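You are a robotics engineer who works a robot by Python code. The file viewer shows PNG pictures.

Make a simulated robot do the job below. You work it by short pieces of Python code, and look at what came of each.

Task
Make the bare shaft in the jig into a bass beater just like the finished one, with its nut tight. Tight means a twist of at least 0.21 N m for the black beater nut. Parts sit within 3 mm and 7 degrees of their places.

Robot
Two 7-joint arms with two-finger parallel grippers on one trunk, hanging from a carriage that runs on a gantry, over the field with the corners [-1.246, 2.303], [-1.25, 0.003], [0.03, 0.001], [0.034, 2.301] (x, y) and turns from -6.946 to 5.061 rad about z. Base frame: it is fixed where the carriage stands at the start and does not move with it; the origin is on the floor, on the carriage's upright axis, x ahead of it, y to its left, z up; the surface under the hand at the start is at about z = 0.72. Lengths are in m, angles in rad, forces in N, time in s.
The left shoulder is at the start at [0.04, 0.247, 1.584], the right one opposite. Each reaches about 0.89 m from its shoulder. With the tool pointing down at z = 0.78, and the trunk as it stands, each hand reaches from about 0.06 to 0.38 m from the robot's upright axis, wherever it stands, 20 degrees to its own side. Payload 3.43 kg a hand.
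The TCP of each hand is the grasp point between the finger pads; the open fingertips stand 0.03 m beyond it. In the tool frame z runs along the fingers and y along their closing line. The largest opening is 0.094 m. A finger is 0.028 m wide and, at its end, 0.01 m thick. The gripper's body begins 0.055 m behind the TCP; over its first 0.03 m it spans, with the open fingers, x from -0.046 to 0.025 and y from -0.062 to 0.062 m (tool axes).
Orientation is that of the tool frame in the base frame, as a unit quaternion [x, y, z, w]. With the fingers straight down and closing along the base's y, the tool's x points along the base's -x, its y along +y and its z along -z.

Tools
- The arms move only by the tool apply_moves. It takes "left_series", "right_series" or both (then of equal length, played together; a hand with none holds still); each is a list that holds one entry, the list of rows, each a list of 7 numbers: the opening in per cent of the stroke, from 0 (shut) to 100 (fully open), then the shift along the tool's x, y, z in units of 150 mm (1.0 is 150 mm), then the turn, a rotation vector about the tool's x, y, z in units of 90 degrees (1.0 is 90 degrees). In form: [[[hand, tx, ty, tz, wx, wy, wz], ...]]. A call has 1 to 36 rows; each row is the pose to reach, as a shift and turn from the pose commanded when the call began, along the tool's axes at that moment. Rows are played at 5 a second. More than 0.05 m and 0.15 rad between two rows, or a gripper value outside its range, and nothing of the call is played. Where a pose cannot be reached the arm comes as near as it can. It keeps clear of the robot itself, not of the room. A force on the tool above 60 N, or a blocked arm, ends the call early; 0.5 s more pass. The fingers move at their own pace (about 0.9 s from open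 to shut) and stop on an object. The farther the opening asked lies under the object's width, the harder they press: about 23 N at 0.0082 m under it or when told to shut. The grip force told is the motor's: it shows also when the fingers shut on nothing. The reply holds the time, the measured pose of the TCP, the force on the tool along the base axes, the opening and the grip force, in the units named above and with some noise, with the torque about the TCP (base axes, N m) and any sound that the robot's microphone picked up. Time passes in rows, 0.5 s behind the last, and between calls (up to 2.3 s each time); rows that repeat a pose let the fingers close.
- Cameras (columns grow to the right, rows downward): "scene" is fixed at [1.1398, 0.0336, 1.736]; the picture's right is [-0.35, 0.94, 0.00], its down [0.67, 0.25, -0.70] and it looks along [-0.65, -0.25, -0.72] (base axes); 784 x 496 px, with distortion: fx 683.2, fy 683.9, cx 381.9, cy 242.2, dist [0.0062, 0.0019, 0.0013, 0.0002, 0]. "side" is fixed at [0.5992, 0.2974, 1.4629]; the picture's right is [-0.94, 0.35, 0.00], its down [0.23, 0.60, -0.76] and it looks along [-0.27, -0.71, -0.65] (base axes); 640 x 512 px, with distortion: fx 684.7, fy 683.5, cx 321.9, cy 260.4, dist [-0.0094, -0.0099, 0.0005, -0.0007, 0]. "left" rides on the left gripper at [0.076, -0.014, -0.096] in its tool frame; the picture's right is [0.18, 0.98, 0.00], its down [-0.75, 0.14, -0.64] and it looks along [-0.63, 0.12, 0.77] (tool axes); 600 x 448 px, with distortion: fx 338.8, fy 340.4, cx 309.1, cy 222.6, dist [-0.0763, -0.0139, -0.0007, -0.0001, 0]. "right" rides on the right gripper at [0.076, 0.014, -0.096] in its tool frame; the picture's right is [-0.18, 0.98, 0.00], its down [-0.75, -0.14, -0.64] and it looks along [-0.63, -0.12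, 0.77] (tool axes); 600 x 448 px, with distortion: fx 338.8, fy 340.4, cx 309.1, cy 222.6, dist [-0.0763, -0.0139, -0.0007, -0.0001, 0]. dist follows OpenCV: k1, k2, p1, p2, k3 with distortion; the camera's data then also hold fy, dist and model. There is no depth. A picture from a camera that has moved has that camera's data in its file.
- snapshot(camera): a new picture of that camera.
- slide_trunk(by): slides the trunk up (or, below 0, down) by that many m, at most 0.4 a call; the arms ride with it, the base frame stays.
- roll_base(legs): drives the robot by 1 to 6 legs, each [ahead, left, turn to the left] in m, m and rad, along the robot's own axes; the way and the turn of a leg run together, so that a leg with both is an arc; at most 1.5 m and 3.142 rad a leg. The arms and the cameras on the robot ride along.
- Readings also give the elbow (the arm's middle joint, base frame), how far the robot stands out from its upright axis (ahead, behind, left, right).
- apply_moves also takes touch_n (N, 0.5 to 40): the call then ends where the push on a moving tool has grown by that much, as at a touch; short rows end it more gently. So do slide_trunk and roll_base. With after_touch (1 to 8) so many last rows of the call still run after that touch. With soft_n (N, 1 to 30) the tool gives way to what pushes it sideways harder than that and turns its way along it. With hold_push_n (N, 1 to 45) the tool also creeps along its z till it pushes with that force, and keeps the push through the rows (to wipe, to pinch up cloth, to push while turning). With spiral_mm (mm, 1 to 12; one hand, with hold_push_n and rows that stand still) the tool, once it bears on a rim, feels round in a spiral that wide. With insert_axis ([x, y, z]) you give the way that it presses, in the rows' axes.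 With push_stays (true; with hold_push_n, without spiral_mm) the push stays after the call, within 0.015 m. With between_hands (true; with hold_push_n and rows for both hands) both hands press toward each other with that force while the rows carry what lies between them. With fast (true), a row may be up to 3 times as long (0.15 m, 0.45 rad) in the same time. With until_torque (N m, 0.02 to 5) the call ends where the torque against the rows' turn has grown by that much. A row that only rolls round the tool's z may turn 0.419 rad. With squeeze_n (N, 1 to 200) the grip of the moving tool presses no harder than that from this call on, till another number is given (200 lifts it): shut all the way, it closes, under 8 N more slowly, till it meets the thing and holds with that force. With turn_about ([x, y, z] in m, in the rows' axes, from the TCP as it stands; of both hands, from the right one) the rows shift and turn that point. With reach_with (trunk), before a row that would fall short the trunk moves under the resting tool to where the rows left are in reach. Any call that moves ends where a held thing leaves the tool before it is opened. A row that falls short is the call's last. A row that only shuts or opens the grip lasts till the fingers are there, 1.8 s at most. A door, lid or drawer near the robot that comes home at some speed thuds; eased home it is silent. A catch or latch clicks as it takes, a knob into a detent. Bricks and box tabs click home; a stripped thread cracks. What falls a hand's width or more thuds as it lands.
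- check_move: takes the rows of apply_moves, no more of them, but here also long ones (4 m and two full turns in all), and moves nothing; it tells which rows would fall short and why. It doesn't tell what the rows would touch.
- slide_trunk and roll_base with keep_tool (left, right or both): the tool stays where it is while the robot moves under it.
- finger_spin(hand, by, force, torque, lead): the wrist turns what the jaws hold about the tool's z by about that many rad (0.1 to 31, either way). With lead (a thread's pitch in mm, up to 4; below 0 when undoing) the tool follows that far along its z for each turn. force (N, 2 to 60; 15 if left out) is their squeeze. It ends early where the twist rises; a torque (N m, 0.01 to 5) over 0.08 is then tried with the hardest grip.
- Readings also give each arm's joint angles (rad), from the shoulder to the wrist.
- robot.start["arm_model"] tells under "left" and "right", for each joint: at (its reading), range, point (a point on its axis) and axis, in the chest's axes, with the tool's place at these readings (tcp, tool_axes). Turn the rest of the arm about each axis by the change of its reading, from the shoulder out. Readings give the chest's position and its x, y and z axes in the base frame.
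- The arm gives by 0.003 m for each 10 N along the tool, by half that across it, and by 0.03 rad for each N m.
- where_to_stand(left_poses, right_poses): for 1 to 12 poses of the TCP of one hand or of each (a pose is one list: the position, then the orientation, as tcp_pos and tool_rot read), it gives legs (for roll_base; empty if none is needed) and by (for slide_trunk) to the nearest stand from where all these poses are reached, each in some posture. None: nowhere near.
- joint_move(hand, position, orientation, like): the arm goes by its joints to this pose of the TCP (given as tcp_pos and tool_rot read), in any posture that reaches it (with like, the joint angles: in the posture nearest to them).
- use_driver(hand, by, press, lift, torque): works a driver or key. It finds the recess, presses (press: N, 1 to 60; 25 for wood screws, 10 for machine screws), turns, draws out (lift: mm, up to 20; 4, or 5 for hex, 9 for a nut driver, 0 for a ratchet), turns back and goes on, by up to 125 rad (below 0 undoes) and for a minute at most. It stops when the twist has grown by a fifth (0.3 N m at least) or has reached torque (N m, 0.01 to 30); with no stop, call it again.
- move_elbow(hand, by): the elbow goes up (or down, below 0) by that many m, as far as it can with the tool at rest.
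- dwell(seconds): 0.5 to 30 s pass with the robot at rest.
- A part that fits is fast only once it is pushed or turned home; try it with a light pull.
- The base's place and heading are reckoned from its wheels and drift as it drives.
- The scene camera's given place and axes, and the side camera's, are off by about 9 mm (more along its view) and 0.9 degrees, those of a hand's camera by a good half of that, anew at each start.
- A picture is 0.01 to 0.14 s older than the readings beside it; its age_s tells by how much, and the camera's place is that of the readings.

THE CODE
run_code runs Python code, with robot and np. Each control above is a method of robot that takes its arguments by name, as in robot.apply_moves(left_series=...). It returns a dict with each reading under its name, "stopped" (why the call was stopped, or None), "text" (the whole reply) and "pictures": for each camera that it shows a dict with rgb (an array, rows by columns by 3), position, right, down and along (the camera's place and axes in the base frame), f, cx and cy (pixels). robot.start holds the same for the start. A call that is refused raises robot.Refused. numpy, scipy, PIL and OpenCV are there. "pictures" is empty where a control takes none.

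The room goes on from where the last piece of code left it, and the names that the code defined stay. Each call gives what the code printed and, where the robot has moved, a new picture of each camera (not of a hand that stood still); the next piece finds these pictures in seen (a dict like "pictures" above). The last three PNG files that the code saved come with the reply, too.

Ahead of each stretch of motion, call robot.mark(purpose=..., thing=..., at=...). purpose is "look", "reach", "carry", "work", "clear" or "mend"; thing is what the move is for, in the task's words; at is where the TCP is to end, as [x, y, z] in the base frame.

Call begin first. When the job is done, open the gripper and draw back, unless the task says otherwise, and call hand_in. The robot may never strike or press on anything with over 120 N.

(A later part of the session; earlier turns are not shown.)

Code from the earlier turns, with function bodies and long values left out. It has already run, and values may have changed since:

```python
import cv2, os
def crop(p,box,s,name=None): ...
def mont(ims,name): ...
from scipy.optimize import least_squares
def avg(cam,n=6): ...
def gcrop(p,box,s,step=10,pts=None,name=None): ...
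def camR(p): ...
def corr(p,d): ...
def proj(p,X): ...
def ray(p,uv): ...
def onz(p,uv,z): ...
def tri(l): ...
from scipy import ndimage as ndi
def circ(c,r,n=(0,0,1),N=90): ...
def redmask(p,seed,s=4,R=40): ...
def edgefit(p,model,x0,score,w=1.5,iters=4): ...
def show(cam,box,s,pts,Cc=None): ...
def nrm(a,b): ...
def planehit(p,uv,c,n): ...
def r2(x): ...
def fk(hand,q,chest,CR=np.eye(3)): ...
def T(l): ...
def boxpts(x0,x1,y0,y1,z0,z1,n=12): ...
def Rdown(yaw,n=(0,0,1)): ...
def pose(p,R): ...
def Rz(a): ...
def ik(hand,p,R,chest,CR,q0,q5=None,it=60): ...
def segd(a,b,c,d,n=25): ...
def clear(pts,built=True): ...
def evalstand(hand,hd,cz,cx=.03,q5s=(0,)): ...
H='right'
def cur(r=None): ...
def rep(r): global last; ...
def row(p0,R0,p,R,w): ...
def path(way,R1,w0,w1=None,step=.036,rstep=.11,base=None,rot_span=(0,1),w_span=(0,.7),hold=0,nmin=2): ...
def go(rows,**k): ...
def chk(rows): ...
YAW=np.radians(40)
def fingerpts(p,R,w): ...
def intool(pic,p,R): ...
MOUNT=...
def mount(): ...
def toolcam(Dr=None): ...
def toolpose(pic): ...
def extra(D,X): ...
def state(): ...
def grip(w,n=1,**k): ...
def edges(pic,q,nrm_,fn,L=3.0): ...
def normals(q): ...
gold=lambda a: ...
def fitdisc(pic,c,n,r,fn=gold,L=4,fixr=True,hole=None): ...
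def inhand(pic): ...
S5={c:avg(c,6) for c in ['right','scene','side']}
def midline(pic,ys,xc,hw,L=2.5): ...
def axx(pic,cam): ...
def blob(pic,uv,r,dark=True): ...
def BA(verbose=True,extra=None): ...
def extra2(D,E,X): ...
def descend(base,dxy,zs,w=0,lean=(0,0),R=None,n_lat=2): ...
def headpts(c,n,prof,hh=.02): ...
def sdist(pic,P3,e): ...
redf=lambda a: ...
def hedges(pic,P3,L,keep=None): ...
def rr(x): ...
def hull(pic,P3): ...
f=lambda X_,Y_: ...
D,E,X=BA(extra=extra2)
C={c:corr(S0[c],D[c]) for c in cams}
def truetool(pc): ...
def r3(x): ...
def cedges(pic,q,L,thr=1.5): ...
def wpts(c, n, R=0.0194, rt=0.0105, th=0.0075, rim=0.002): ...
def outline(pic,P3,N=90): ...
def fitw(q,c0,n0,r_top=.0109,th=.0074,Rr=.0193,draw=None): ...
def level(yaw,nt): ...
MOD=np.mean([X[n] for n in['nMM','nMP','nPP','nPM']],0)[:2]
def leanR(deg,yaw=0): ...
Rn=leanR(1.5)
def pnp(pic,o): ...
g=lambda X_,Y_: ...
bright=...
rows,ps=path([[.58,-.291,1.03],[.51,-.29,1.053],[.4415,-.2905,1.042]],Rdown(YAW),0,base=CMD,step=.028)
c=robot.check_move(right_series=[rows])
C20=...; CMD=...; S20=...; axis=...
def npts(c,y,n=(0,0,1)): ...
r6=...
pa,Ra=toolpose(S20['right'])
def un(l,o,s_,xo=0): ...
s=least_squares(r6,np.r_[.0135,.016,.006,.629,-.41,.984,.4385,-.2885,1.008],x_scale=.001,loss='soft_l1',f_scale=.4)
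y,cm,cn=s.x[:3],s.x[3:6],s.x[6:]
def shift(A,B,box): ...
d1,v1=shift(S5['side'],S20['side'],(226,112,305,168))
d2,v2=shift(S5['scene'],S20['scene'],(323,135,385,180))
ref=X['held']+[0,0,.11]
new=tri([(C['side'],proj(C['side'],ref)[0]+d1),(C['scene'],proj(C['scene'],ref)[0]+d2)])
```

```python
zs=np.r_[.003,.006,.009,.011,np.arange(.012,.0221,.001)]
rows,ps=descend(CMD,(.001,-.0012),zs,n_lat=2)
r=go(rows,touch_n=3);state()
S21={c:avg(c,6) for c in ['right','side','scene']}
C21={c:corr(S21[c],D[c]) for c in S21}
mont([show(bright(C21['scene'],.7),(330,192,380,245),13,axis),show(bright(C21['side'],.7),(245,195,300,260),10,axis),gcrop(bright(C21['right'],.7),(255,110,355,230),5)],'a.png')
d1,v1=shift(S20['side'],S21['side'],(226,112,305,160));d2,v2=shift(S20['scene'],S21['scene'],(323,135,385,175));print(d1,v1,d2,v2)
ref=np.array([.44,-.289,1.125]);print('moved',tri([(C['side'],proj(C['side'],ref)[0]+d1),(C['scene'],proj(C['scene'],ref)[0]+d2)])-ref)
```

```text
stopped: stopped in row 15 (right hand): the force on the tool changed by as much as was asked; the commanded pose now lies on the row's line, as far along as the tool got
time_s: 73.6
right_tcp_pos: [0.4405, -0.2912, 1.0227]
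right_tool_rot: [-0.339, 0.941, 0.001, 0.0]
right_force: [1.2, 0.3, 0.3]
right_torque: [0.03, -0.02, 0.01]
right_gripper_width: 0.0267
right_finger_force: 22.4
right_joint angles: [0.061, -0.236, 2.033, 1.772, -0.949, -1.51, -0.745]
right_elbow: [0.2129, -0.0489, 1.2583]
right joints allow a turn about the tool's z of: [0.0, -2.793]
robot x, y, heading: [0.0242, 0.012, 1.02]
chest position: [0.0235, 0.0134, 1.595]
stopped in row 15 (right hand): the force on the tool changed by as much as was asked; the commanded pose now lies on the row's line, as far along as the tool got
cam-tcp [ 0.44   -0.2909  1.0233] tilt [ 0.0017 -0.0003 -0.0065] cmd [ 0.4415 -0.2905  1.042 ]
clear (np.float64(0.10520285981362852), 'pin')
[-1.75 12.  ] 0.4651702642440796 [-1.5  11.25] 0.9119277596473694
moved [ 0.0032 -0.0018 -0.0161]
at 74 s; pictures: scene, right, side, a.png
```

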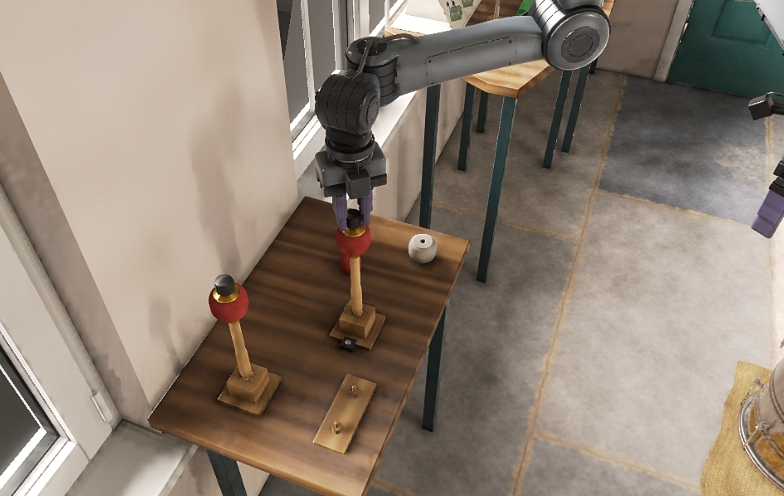

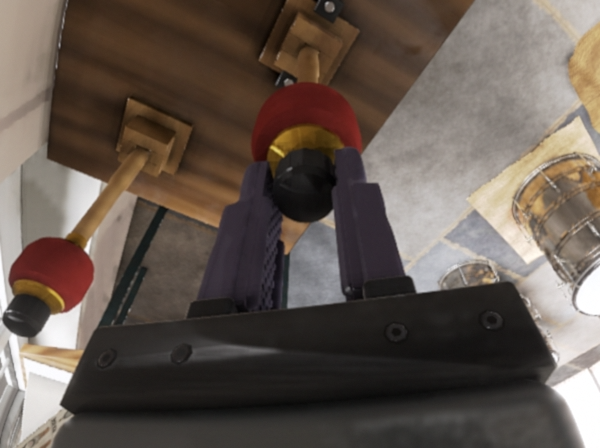

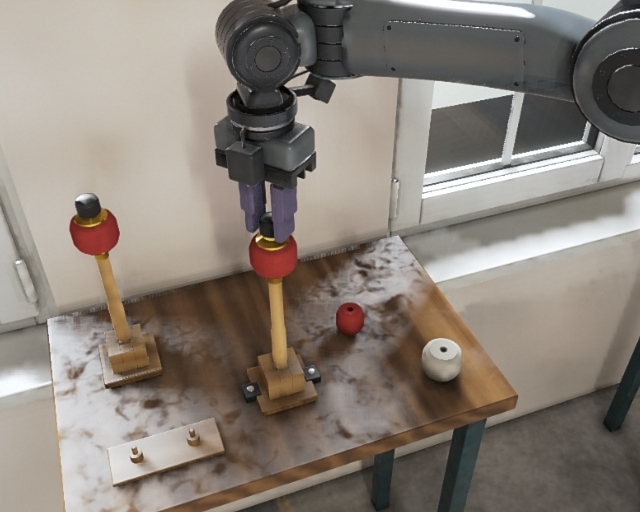

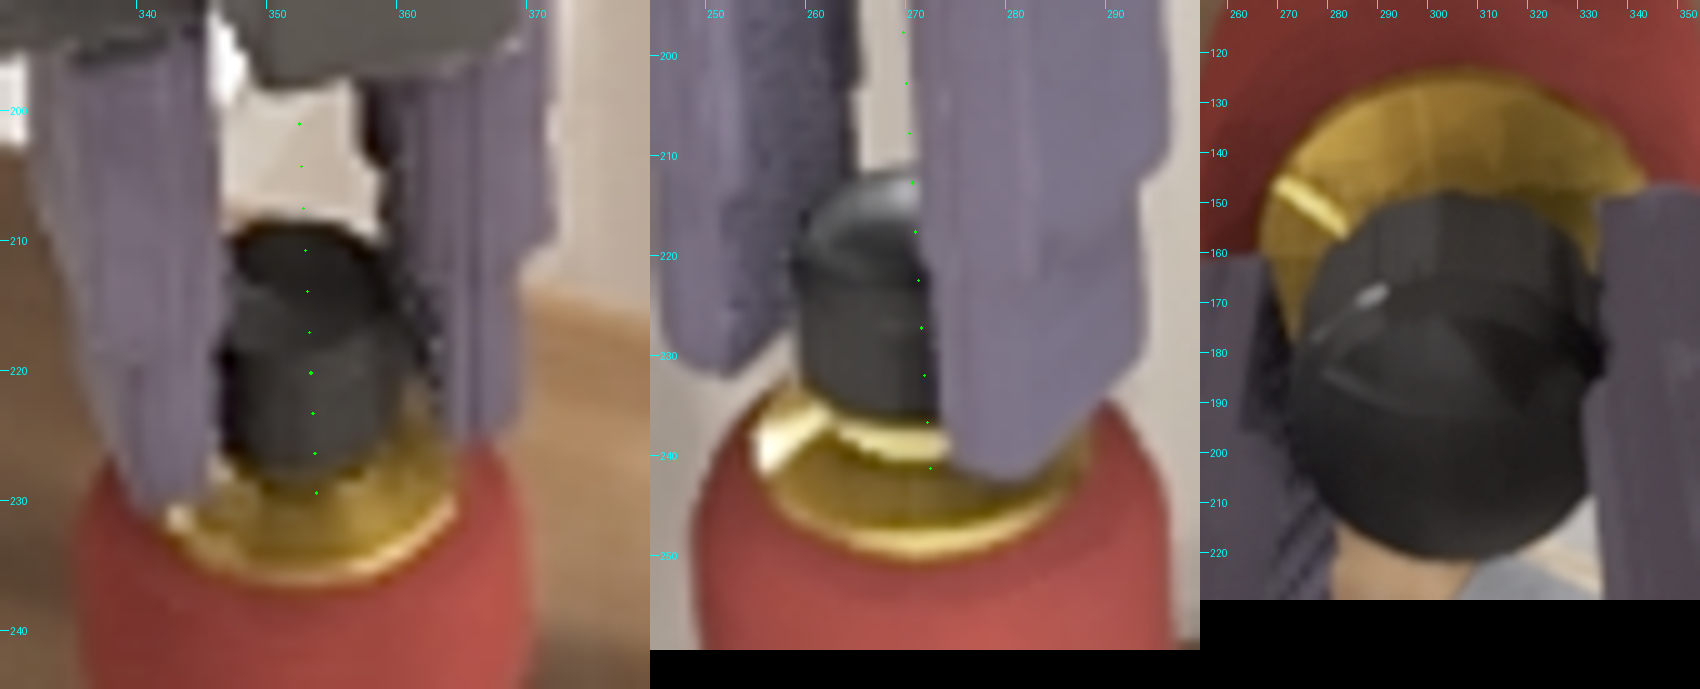

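```python
robot.mark(purpose='work',thing='black beater nut',at=[.4405,-.2905,1.018])
r=rep(robot.finger_spin(hand=H,by=6.3,force=15,lead=1.25))
S22={c:avg(c,6) for c in ['right','side','scene']}
C22={c:corr(S22[c],D[c]) for c in S22}
mont([show(bright(C22['scene'],.7),(330,192,380,245),13,axis),show(bright(C22['side'],.7),(245,195,300,260),10,axis),gcrop(bright(C22['right'],.7),(255,110,355,230),5)],'a.png')
```

```text
stopped: None
time_s: 131.9
right_tcp_pos: [0.4398, -0.2874, 1.0209]
right_tool_rot: [0.982, -0.188, -0.004, 0.003]
right_force: [0.6, -0.5, -0.3]
right_mean force: [0.1, -0.13, -0.04]
right_torque: [0.0, 0.01, 0.02]
right_gripper_width: 0.0421
right_finger_force: 0.2
right_joint angles: [-0.07, -0.182, 1.951, 1.695, -1.421, -1.445, -2.274]
right_elbow: [0.2067, -0.0945, 1.2584]
robot x, y, heading: [0.0242, 0.012, 1.02]
chest position: [0.0225, 0.0124, 1.5937]
fingers rolled: 6.301
strokes: 8
at 132 s; pictures: scene, right, side, a.png
```

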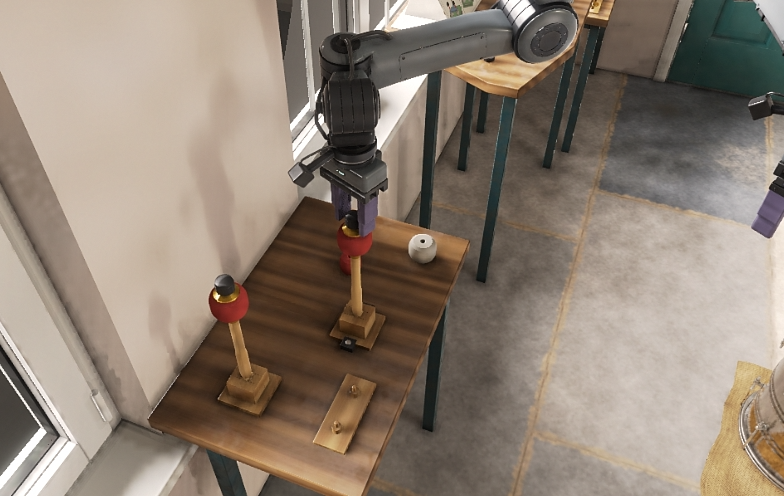

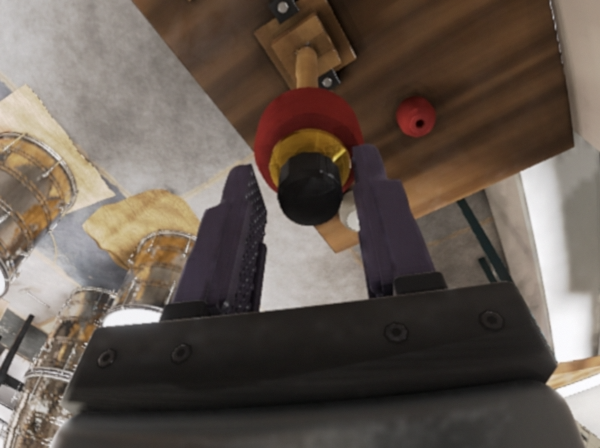

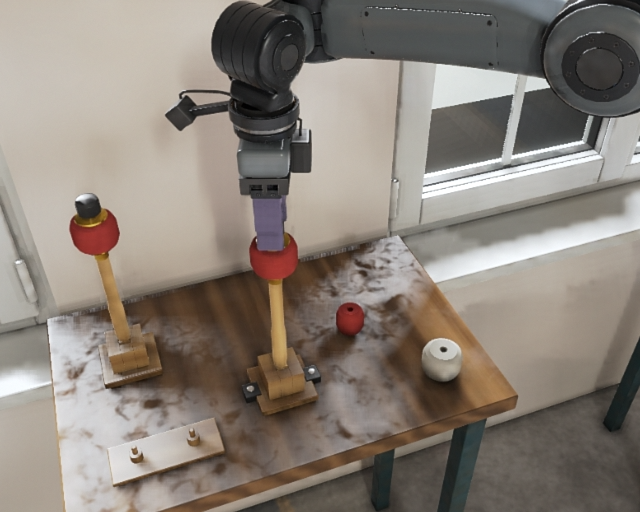

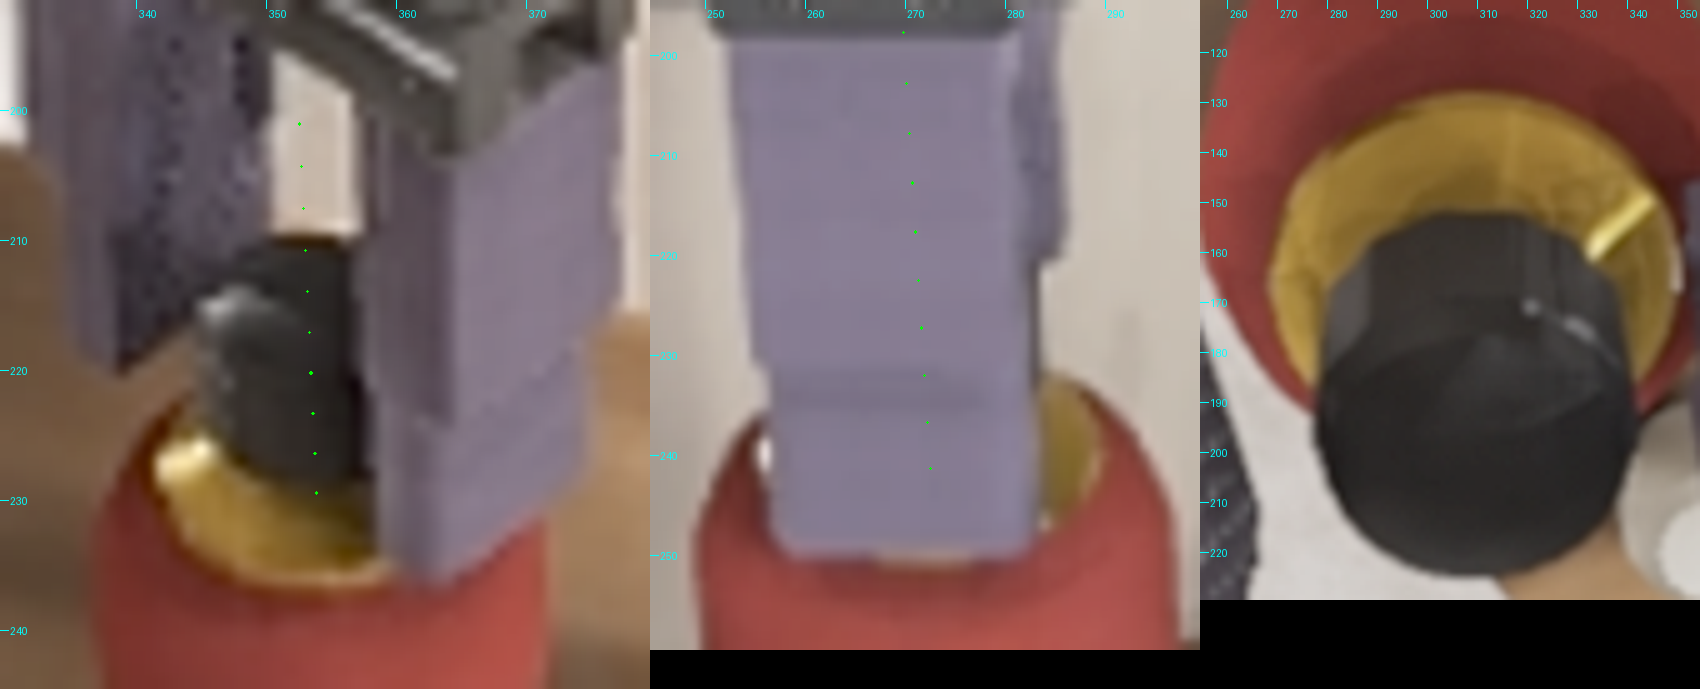

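```python
def rollrows(a0,a1,w,dz0=0,dz1=0,st=.41):
    n=max(1,int(np.ceil(abs(a1-a0)/st)))
    return [[w/.094*100,0,0,(dz0+(dz1-dz0)*(i+1)/n)/.15,0,0,(a0+(a1-a0)*(i+1)/n)/(np.pi/2)] for i in range(n)]
for tot in(2,3,4,5,6,-.5,-1):
    print(tot,end=' ');chk(rollrows(0,tot,0))
print('with z',end=' ');chk(rollrows(0,4,0,0,.0008))
print('there and back',end=' ');chk(rollrows(0,4.5,0)+rollrows(4.5,0,.042))
print(robot.dwell.__doc__)
```

```text
2 every row is in reach
3 every row is in reach
4 every row is in reach
5 every row is in reach
6 right hand would fall short: row 15 (row 15: the arm would meet the robot's body; short by 0.0 m and 0.227 rad; another posture of the arm reaches the last pose; with reach_with the robot looks for a place from which the rows are in reach)
-0.5 every row is in reach
-1 right hand would fall short: row 3 (row 3: joint 5, 7 at its end (1 is at the shoulder); short by 0.003 m and 0.105 rad; another posture of the arm reaches the last pose; with reach_with the robot looks for a place from which the rows are in reach)
with z every row is in reach
there and back every row is in reach
None
at 132 s; pictures: scene, side
```

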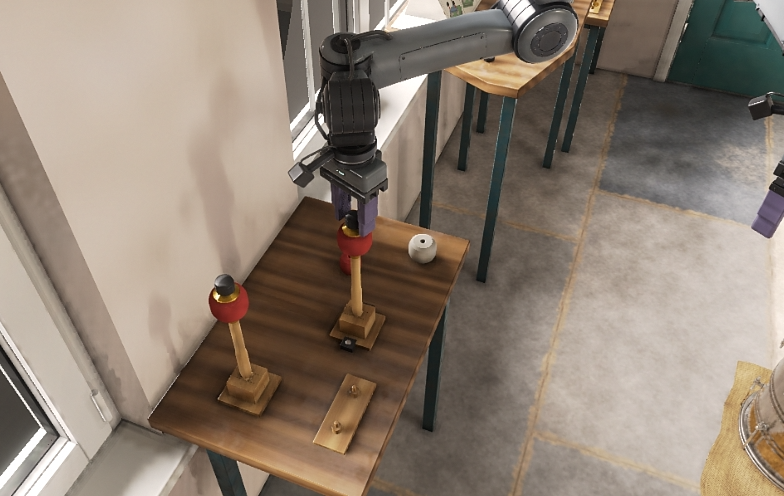

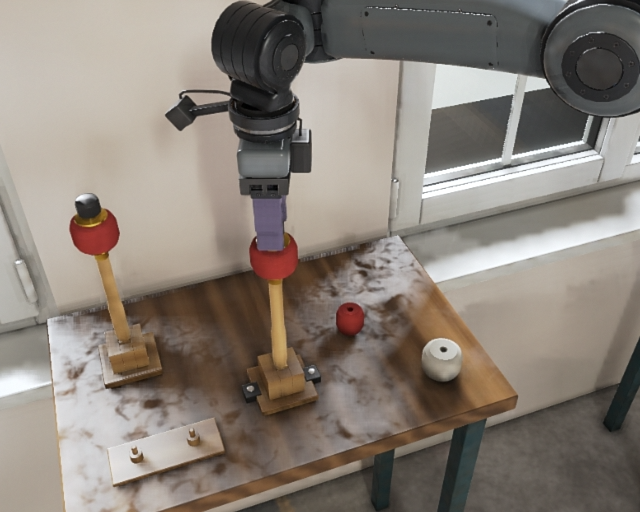

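```python
def stroke(a=4.8,dx=0,dy=0,dz=.001,tq=.15,st=.3):
    rows=[[0,0,0,0,0,0,0]]+rollrows(0,a,0,0,dz,st)
    return go(rows,until_torque=tq)
r=go([[0,-.0009/.15,.0015/.15,0,0,0,0]]*4)
r=go(rollrows(0,4.8,0,0,.001,.3),until_torque=.15)
S23={c:avg(c,4) for c in ['right','side','scene']}
C23={c:corr(S23[c],D[c]) for c in S23}
def look(Cx,name='a.png'): mont([show(bright(Cx['scene'],.7),(330,192,380,245),13,axis),show(bright(Cx['side'],.7),(245,195,300,260),10,axis),gcrop(bright(Cx['right'],.7),(255,110,355,230),5)],name)
look(C23)
```

```text
stopped: None
time_s: 133.1
right_tcp_pos: [0.4385, -0.2889, 1.0205]
right_tool_rot: [0.982, -0.187, -0.002, 0.002]
right_force: [0.2, -0.7, -0.9]
right_mean force: [-0.03, -0.09, 0.12]
right_torque: [0.01, -0.01, 0.04]
right_gripper_width: 0.0269
right_finger_force: 23.1
right_joint angles: [-0.072, -0.18, 1.957, 1.693, -1.426, -1.443, -2.274]
right_elbow: [0.2077, -0.0939, 1.2578]
right joints allow a turn about the tool's z of: [0.873, -0.698]
robot x, y, heading: [0.0242, 0.012, 1.02]
chest position: [0.0225, 0.0124, 1.5937]
stopped: None
time_s: 136.8
right_tcp_pos: [0.4392, -0.2887, 1.0195]
right_tool_rot: [0.851, 0.525, -0.003, 0.0]
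right_force: [1.0, 0.1, -0.5]
right_torque: [-0.05, -0.1, 0.02]
right_gripper_width: 0.0269
right_finger_force: 23.7
right_joint angles: [0.038, -0.25, 2.004, 1.77, -0.949, -1.492, 2.016]
right_elbow: [0.2086, -0.0535, 1.2592]
right joints allow a turn about the tool's z of: [0.0, -5.585]
robot x, y, heading: [0.0242, 0.012, 1.02]
chest position: [0.0239, 0.0129, 1.596]
at 137 s; pictures: scene, right, side, a.png
```

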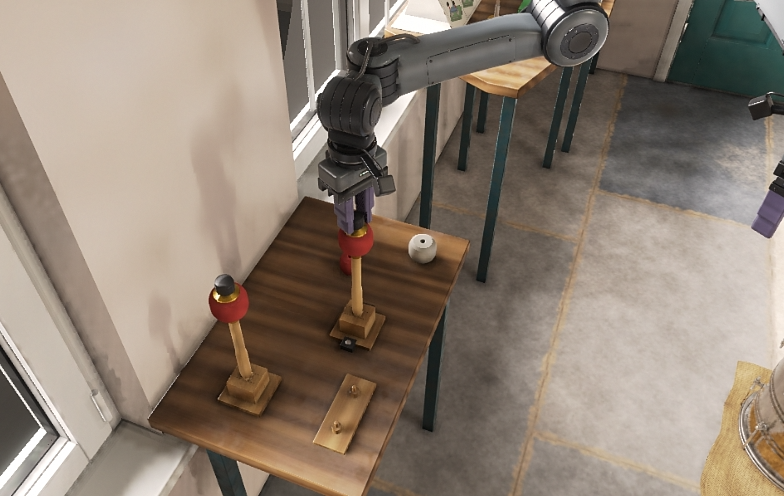

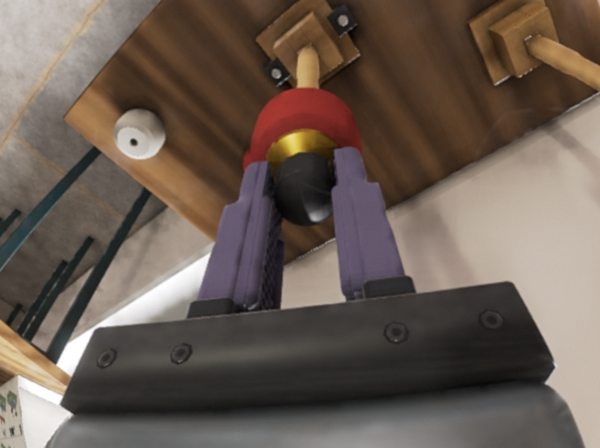

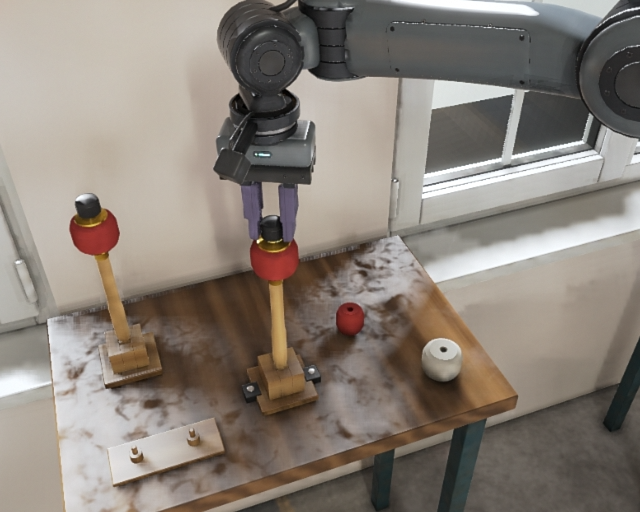

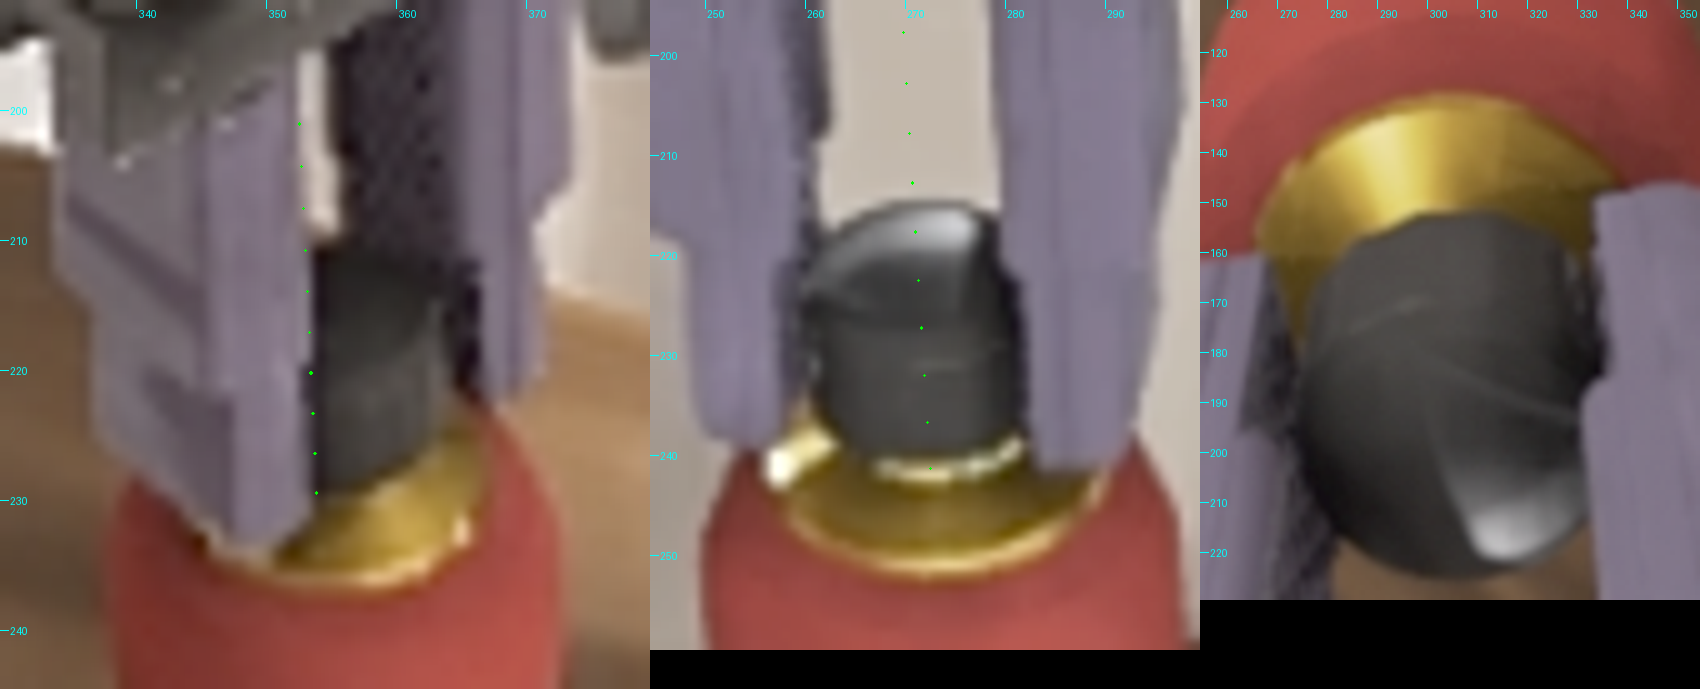

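```python
def back(a=4.8,shift_=(0,0,0)):
    R=cur()[1];d=R.T@np.array(shift_)/.15;w=.039
    rows=rollrows(0,-a,w)
    for i,q in enumerate(rows):
        k=min(1,(i+1)/len(rows));q[1:4]=list(map(float,d*k))
    rows=[[w/.094*100,0,0,0,0,0,0]]+rows+[[0]+rows[-1][1:]]
    c=robot.check_move(right_series=[rows]);print(c['text'])
    return go(rows)
def short(r): print(r['stopped'],r[H+'_tcp_pos'],r[H+'_force'],r[H+'_torque'],r[H+'_gripper_width'])
r=back(4.8,(0,-.001,.0015))
if r[H+'_finger_force']<18: r=grip(0,1)
r=go(rollrows(0,4.8,0,0,.001,.3),until_torque=.15)
S24={c:avg(c,4) for c in ['right','side','scene']}
look({c:corr(S24[c],D[c]) for c in S24})
```

```text
every row is in reach
stopped: None
time_s: 140.7
right_tcp_pos: [0.4385, -0.2898, 1.0214]
right_tool_rot: [0.982, -0.187, -0.004, 0.002]
right_force: [-0.2, 0.6, -0.5]
right_torque: [0.02, -0.02, 0.0]
right_gripper_width: 0.0268
right_finger_force: 22.7
right_joint angles: [-0.01, -0.201, 2.005, 1.721, -1.269, -1.484, -2.478]
right_elbow: [0.2113, -0.0735, 1.2579]
right joints allow a turn about the tool's z of: [0.524, -0.698]
robot x, y, heading: [0.0242, 0.012, 1.02]
chest position: [0.0239, 0.0129, 1.5959]
stopped: None
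time_s: 144.3
right_tcp_pos: [0.4374, -0.2901, 1.0187]
right_tool_rot: [0.851, 0.525, -0.002, -0.003]
right_force: [0.0, 0.1, -0.2]
right_torque: [0.0, 0.01, -0.01]
right_gripper_width: 0.0268
right_finger_force: 23.6
right_joint angles: [0.051, -0.239, 2.028, 1.763, -0.965, -1.503, 2.005]
right_elbow: [0.2098, -0.0511, 1.2611]
right joints allow a turn about the tool's z of: [0.0, -5.585]
robot x, y, heading: [0.0242, 0.012, 1.02]
chest position: [0.024, 0.0129, 1.5963]
at 144 s; pictures: scene, side, a.png
```

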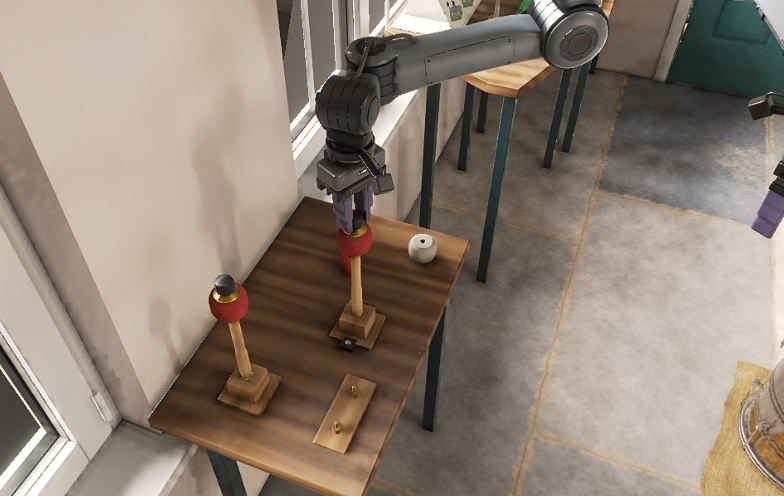

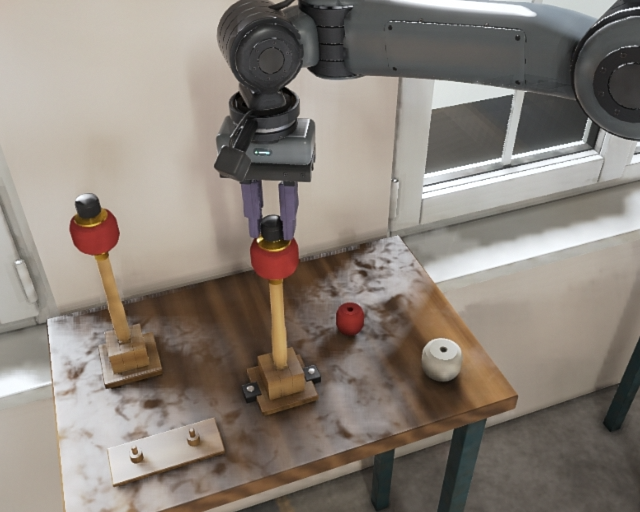

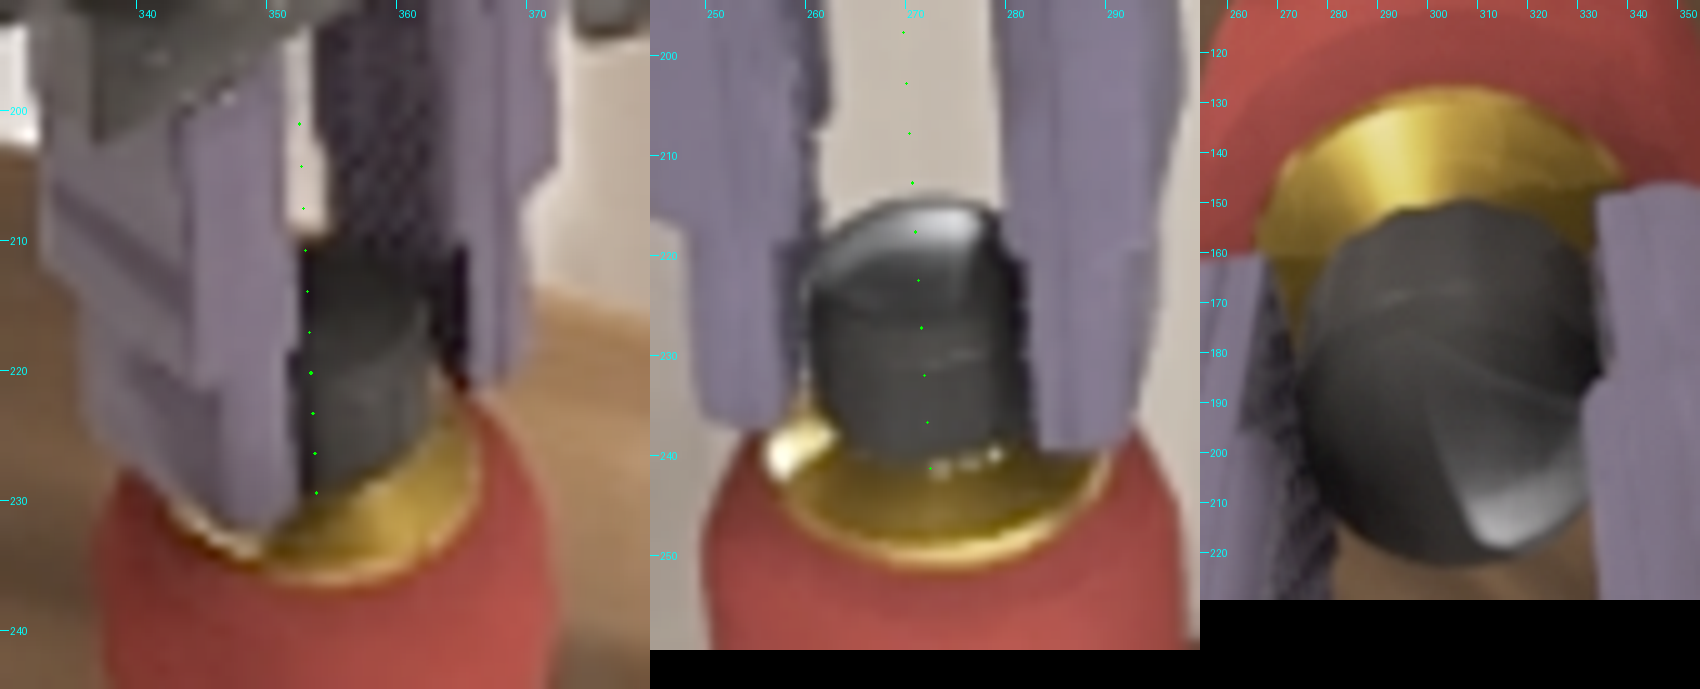

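```python
def back(a=4.8,shift_=(0,0,0),sq=10):
    R=cur()[1];d=R.T@np.array(shift_)/.15;w=.039
    rows=rollrows(0,-a,w)
    for i,q in enumerate(rows): q[1:4]=list(map(float,d*(i+1)/len(rows)))
    rows=[[w/.094*100,0,0,0,0,0,0]]+rows+[[0]+rows[-1][1:]]
    return go(rows,squeeze_n=sq)
r=back(4.8,(0,0,.0003))
if r[H+'_gripper_width']>.0285: r=grip(0,1)
r=go(rollrows(0,4.8,0,0,.001,.26),until_torque=.09)
S25={c:avg(c,4) for c in ['right','side','scene']}
look({c:corr(S25[c],D[c]) for c in S25})
```

```text
stopped: None
time_s: 148.8
right_tcp_pos: [0.4383, -0.2909, 1.02]
right_tool_rot: [0.982, -0.189, -0.004, 0.001]
right_force: [-0.3, -0.7, 0.9]
right_torque: [-0.03, 0.05, -0.01]
right_gripper_width: 0.0273
right_finger_force: 8.3
right_joint angles: [-0.019, -0.202, 1.997, 1.714, -1.265, -1.471, -2.471]
right_elbow: [0.2075, -0.0762, 1.2607]
right joints allow a turn about the tool's z of: [0.524, -0.698]
robot x, y, heading: [0.0242, 0.012, 1.02]
chest position: [0.0222, 0.0129, 1.5957]
stopped: None
time_s: 153.1
right_tcp_pos: [0.4376, -0.2891, 1.0198]
right_tool_rot: [0.851, 0.526, -0.002, -0.002]
right_force: [0.1, -0.6, 0.1]
right_torque: [-0.06, 0.02, 0.03]
right_gripper_width: 0.0273
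right_finger_force: 8.1
right_joint angles: [0.038, -0.237, 2.019, 1.758, -1.007, -1.496, 2.053]
right_elbow: [0.2125, -0.0547, 1.2592]
right joints allow a turn about the tool's z of: [0.0, -5.585]
robot x, y, heading: [0.0242, 0.012, 1.02]
chest position: [0.0234, 0.014, 1.5955]
at 153 s; pictures: scene, side, a.png
```

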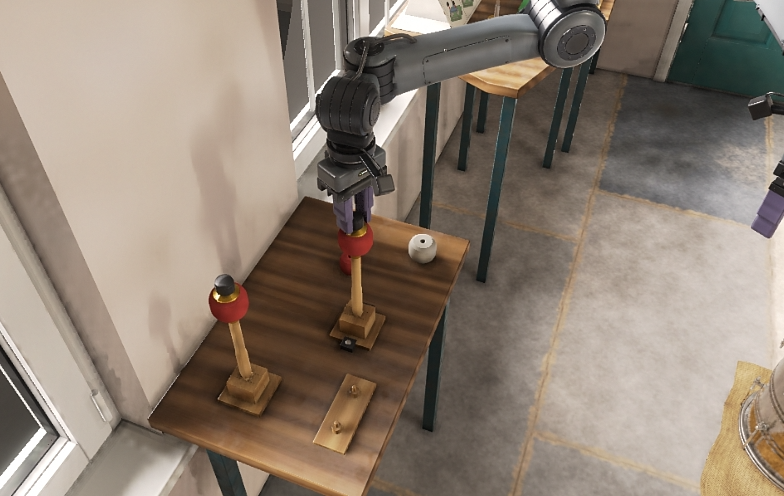

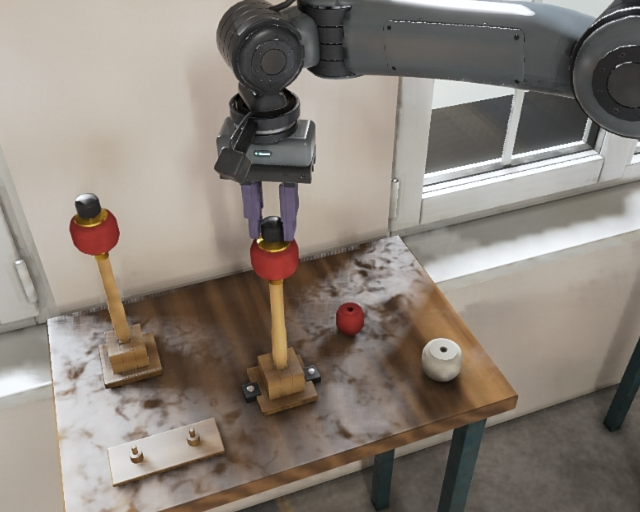

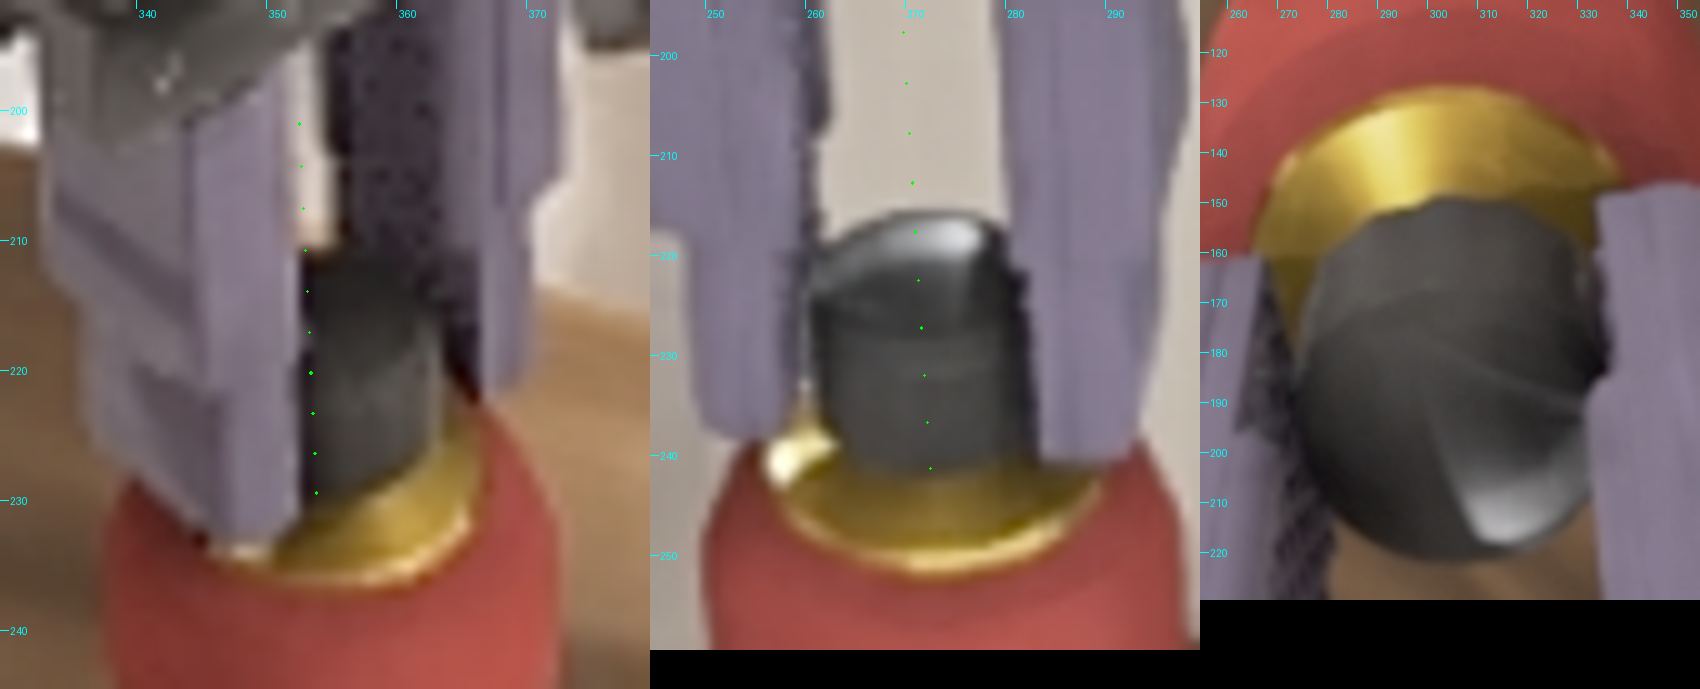

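```python
def stack(pic):
    g=pic['rgb'].astype(float);col=g[:,270:275].mean(1);y=np.arange(205,258,.05)
    l=ndi.map_coordinates(col[:,2],[y],order=3);gr=np.gradient(l);m=y<222;top=y[m][gr[m].argmin()]
    k=ndi.map_coordinates(col[:,1],[y],order=3);m=y>246;rim_=y[m][k[m].argmax()];return round(top,2),round(rim_,2),round(rim_-top,2)
print([stack(S['side']) for S in(S23,S24,S25)])
for i in range(2):
    r=back(4.8,(0,0,.0002))
    if r[H+'_gripper_width']>.0285: r=grip(0,1)
    r=go(rollrows(0,4.8,0,0,.0008,.26),until_torque=.09)
    S26={c:avg(c,4) for c in ['right','side','scene']};print('stack',stack(S26['side']))
    if r['stopped']: break
look({c:corr(S26[c],D[c]) for c in S26})
```

```text
[(np.float64(214.4), np.float64(250.95), np.float64(36.55)), (np.float64(214.15), np.float64(249.95), np.float64(35.8)), (np.float64(215.4), np.float64(250.55), np.float64(35.15))]
stopped: None
time_s: 157.7
right_tcp_pos: [0.4393, -0.2895, 1.0193]
right_tool_rot: [0.982, -0.187, -0.004, 0.001]
right_force: [-0.1, -0.1, 0.1]
right_torque: [0.04, 0.01, 0.03]
right_gripper_width: 0.0271
right_finger_force: 8.1
right_joint angles: [-0.021, -0.195, 1.998, 1.71, -1.292, -1.475, -2.447]
right_elbow: [0.2096, -0.079, 1.2578]
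right joints allow a turn about the tool's z of: [0.524, -0.698]
robot x, y, heading: [0.0242, 0.012, 1.02]
chest position: [0.0234, 0.0142, 1.5953]
stopped: stopped in row 15 (right hand): the torque grew by the amount asked; the commanded pose is now the measured one
time_s: 161.2
right_tcp_pos: [0.4383, -0.2903, 1.0192]
right_tool_rot: [0.366, 0.931, 0.0, -0.002]
right_force: [-0.4, 0.1, -0.7]
right_torque: [-0.07, 0.0, 0.01]
right_gripper_width: 0.0272
right_finger_force: 8.4
right_joint angles: [0.045, -0.243, 2.019, 1.763, -0.953, -1.496, 0.716]
right_elbow: [0.2072, -0.0515, 1.2598]
right joints allow a turn about the tool's z of: [0.0, -5.236]
robot x, y, heading: [0.0242, 0.012, 1.02]
chest position: [0.0234, 0.0142, 1.5958]
stopped in row 15 (right hand): the torque grew by the amount asked; the commanded pose is now the measured one
stack (np.float64(221.35), np.float64(249.9), np.float64(28.55))
at 161 s; pictures: scene, right, side, a.png
```

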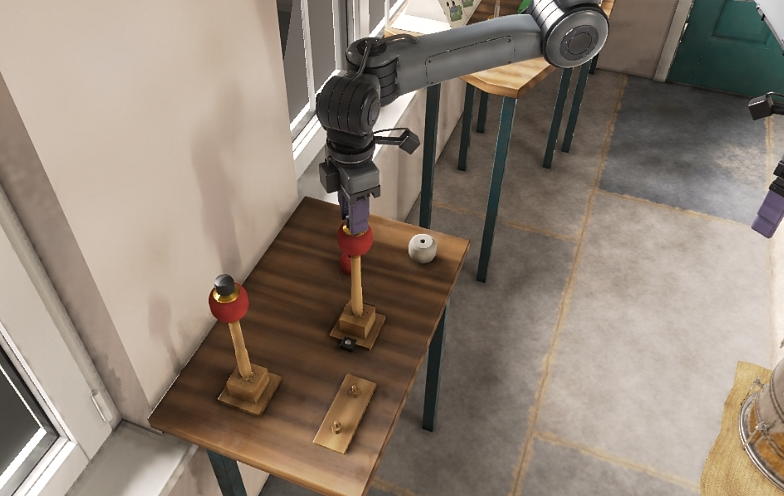

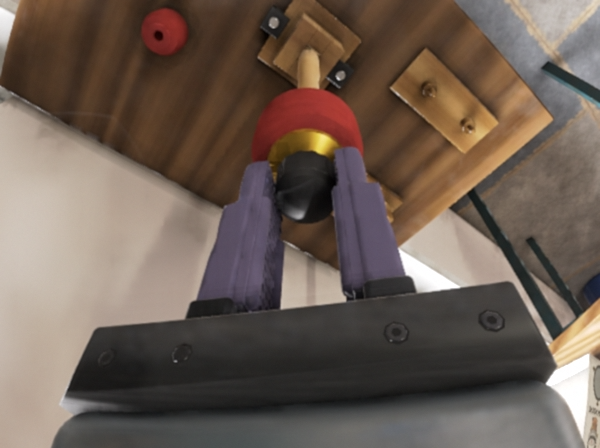

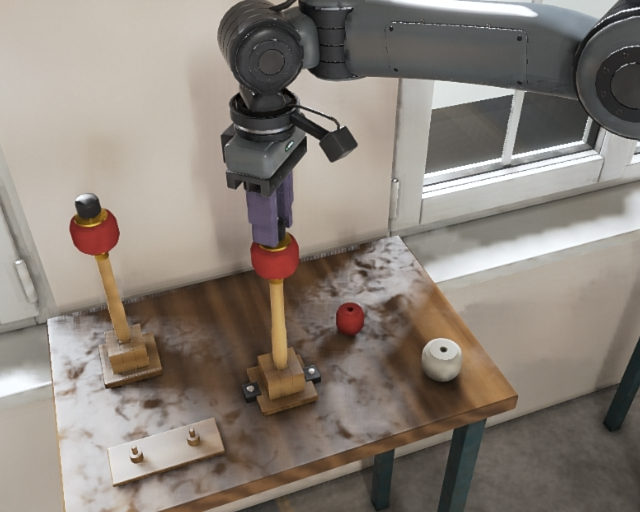

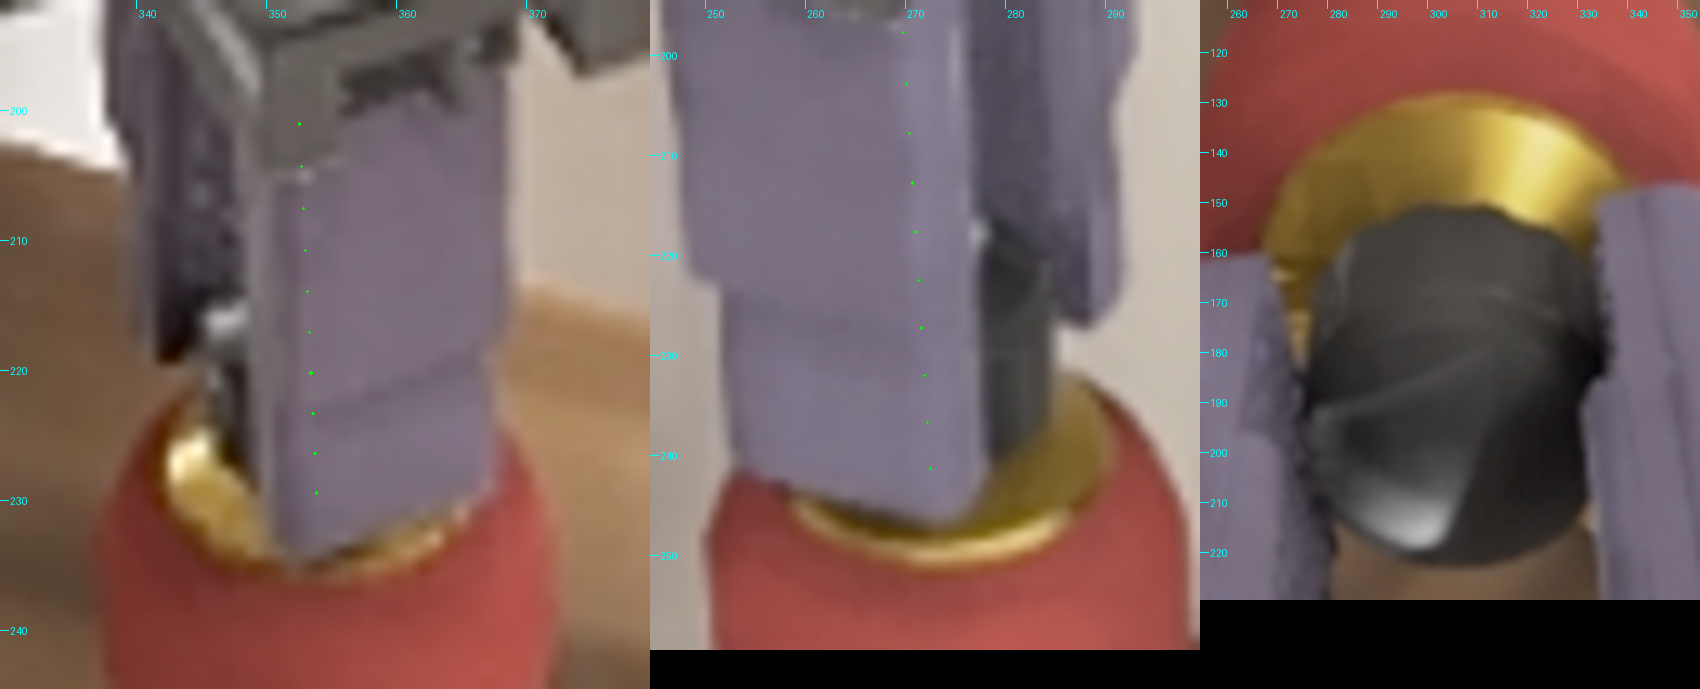

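```python
r=go([[0,0,0,0,0,0,0]],squeeze_n=200)
def yawof(r): R=cur(r)[1];return np.arctan2(R[1,0],R[0,0])
y0=yawof(r)
r=go(rollrows(0,1.3,0,0,.0002,.04),until_torque=.28)
print('turned',(y0-yawof(r))%(2*np.pi))
```

```text
stopped: None
time_s: 161.8
right_tcp_pos: [0.4385, -0.2902, 1.0192]
right_tool_rot: [0.366, 0.931, 0.0, -0.002]
right_force: [0.3, 0.6, 0.8]
right_mean force: [0.03, -0.23, 0.21]
right_torque: [0.06, -0.09, 0.02]
right_gripper_width: 0.0265
right_finger_force: 22.2
right_joint angles: [0.044, -0.243, 2.016, 1.763, -0.953, -1.497, 0.716]
right_elbow: [0.2072, -0.0515, 1.2598]
right joints allow a turn about the tool's z of: [0.0, -5.236]
robot x, y, heading: [0.0242, 0.012, 1.02]
chest position: [0.0234, 0.0142, 1.5958]
stopped: None
time_s: 169.1
right_tcp_pos: [0.4387, -0.2897, 1.019]
right_tool_rot: [0.852, 0.523, 0.0, -0.002]
right_force: [0.0, 0.2, 0.2]
right_torque: [-0.04, 0.01, 0.28]
right_gripper_width: 0.027
right_finger_force: 22.0
right_joint angles: [0.049, -0.244, 2.016, 1.765, -0.925, -1.497, 1.981]
right_elbow: [0.2046, -0.0477, 1.261]
right joints allow a turn about the tool's z of: [0.0, -5.585]
robot x, y, heading: [0.0242, 0.012, 1.02]
chest position: [0.0224, 0.0135, 1.5959]
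turned 1.2913791405109225
at 169 s; pictures: scene, right, side
```

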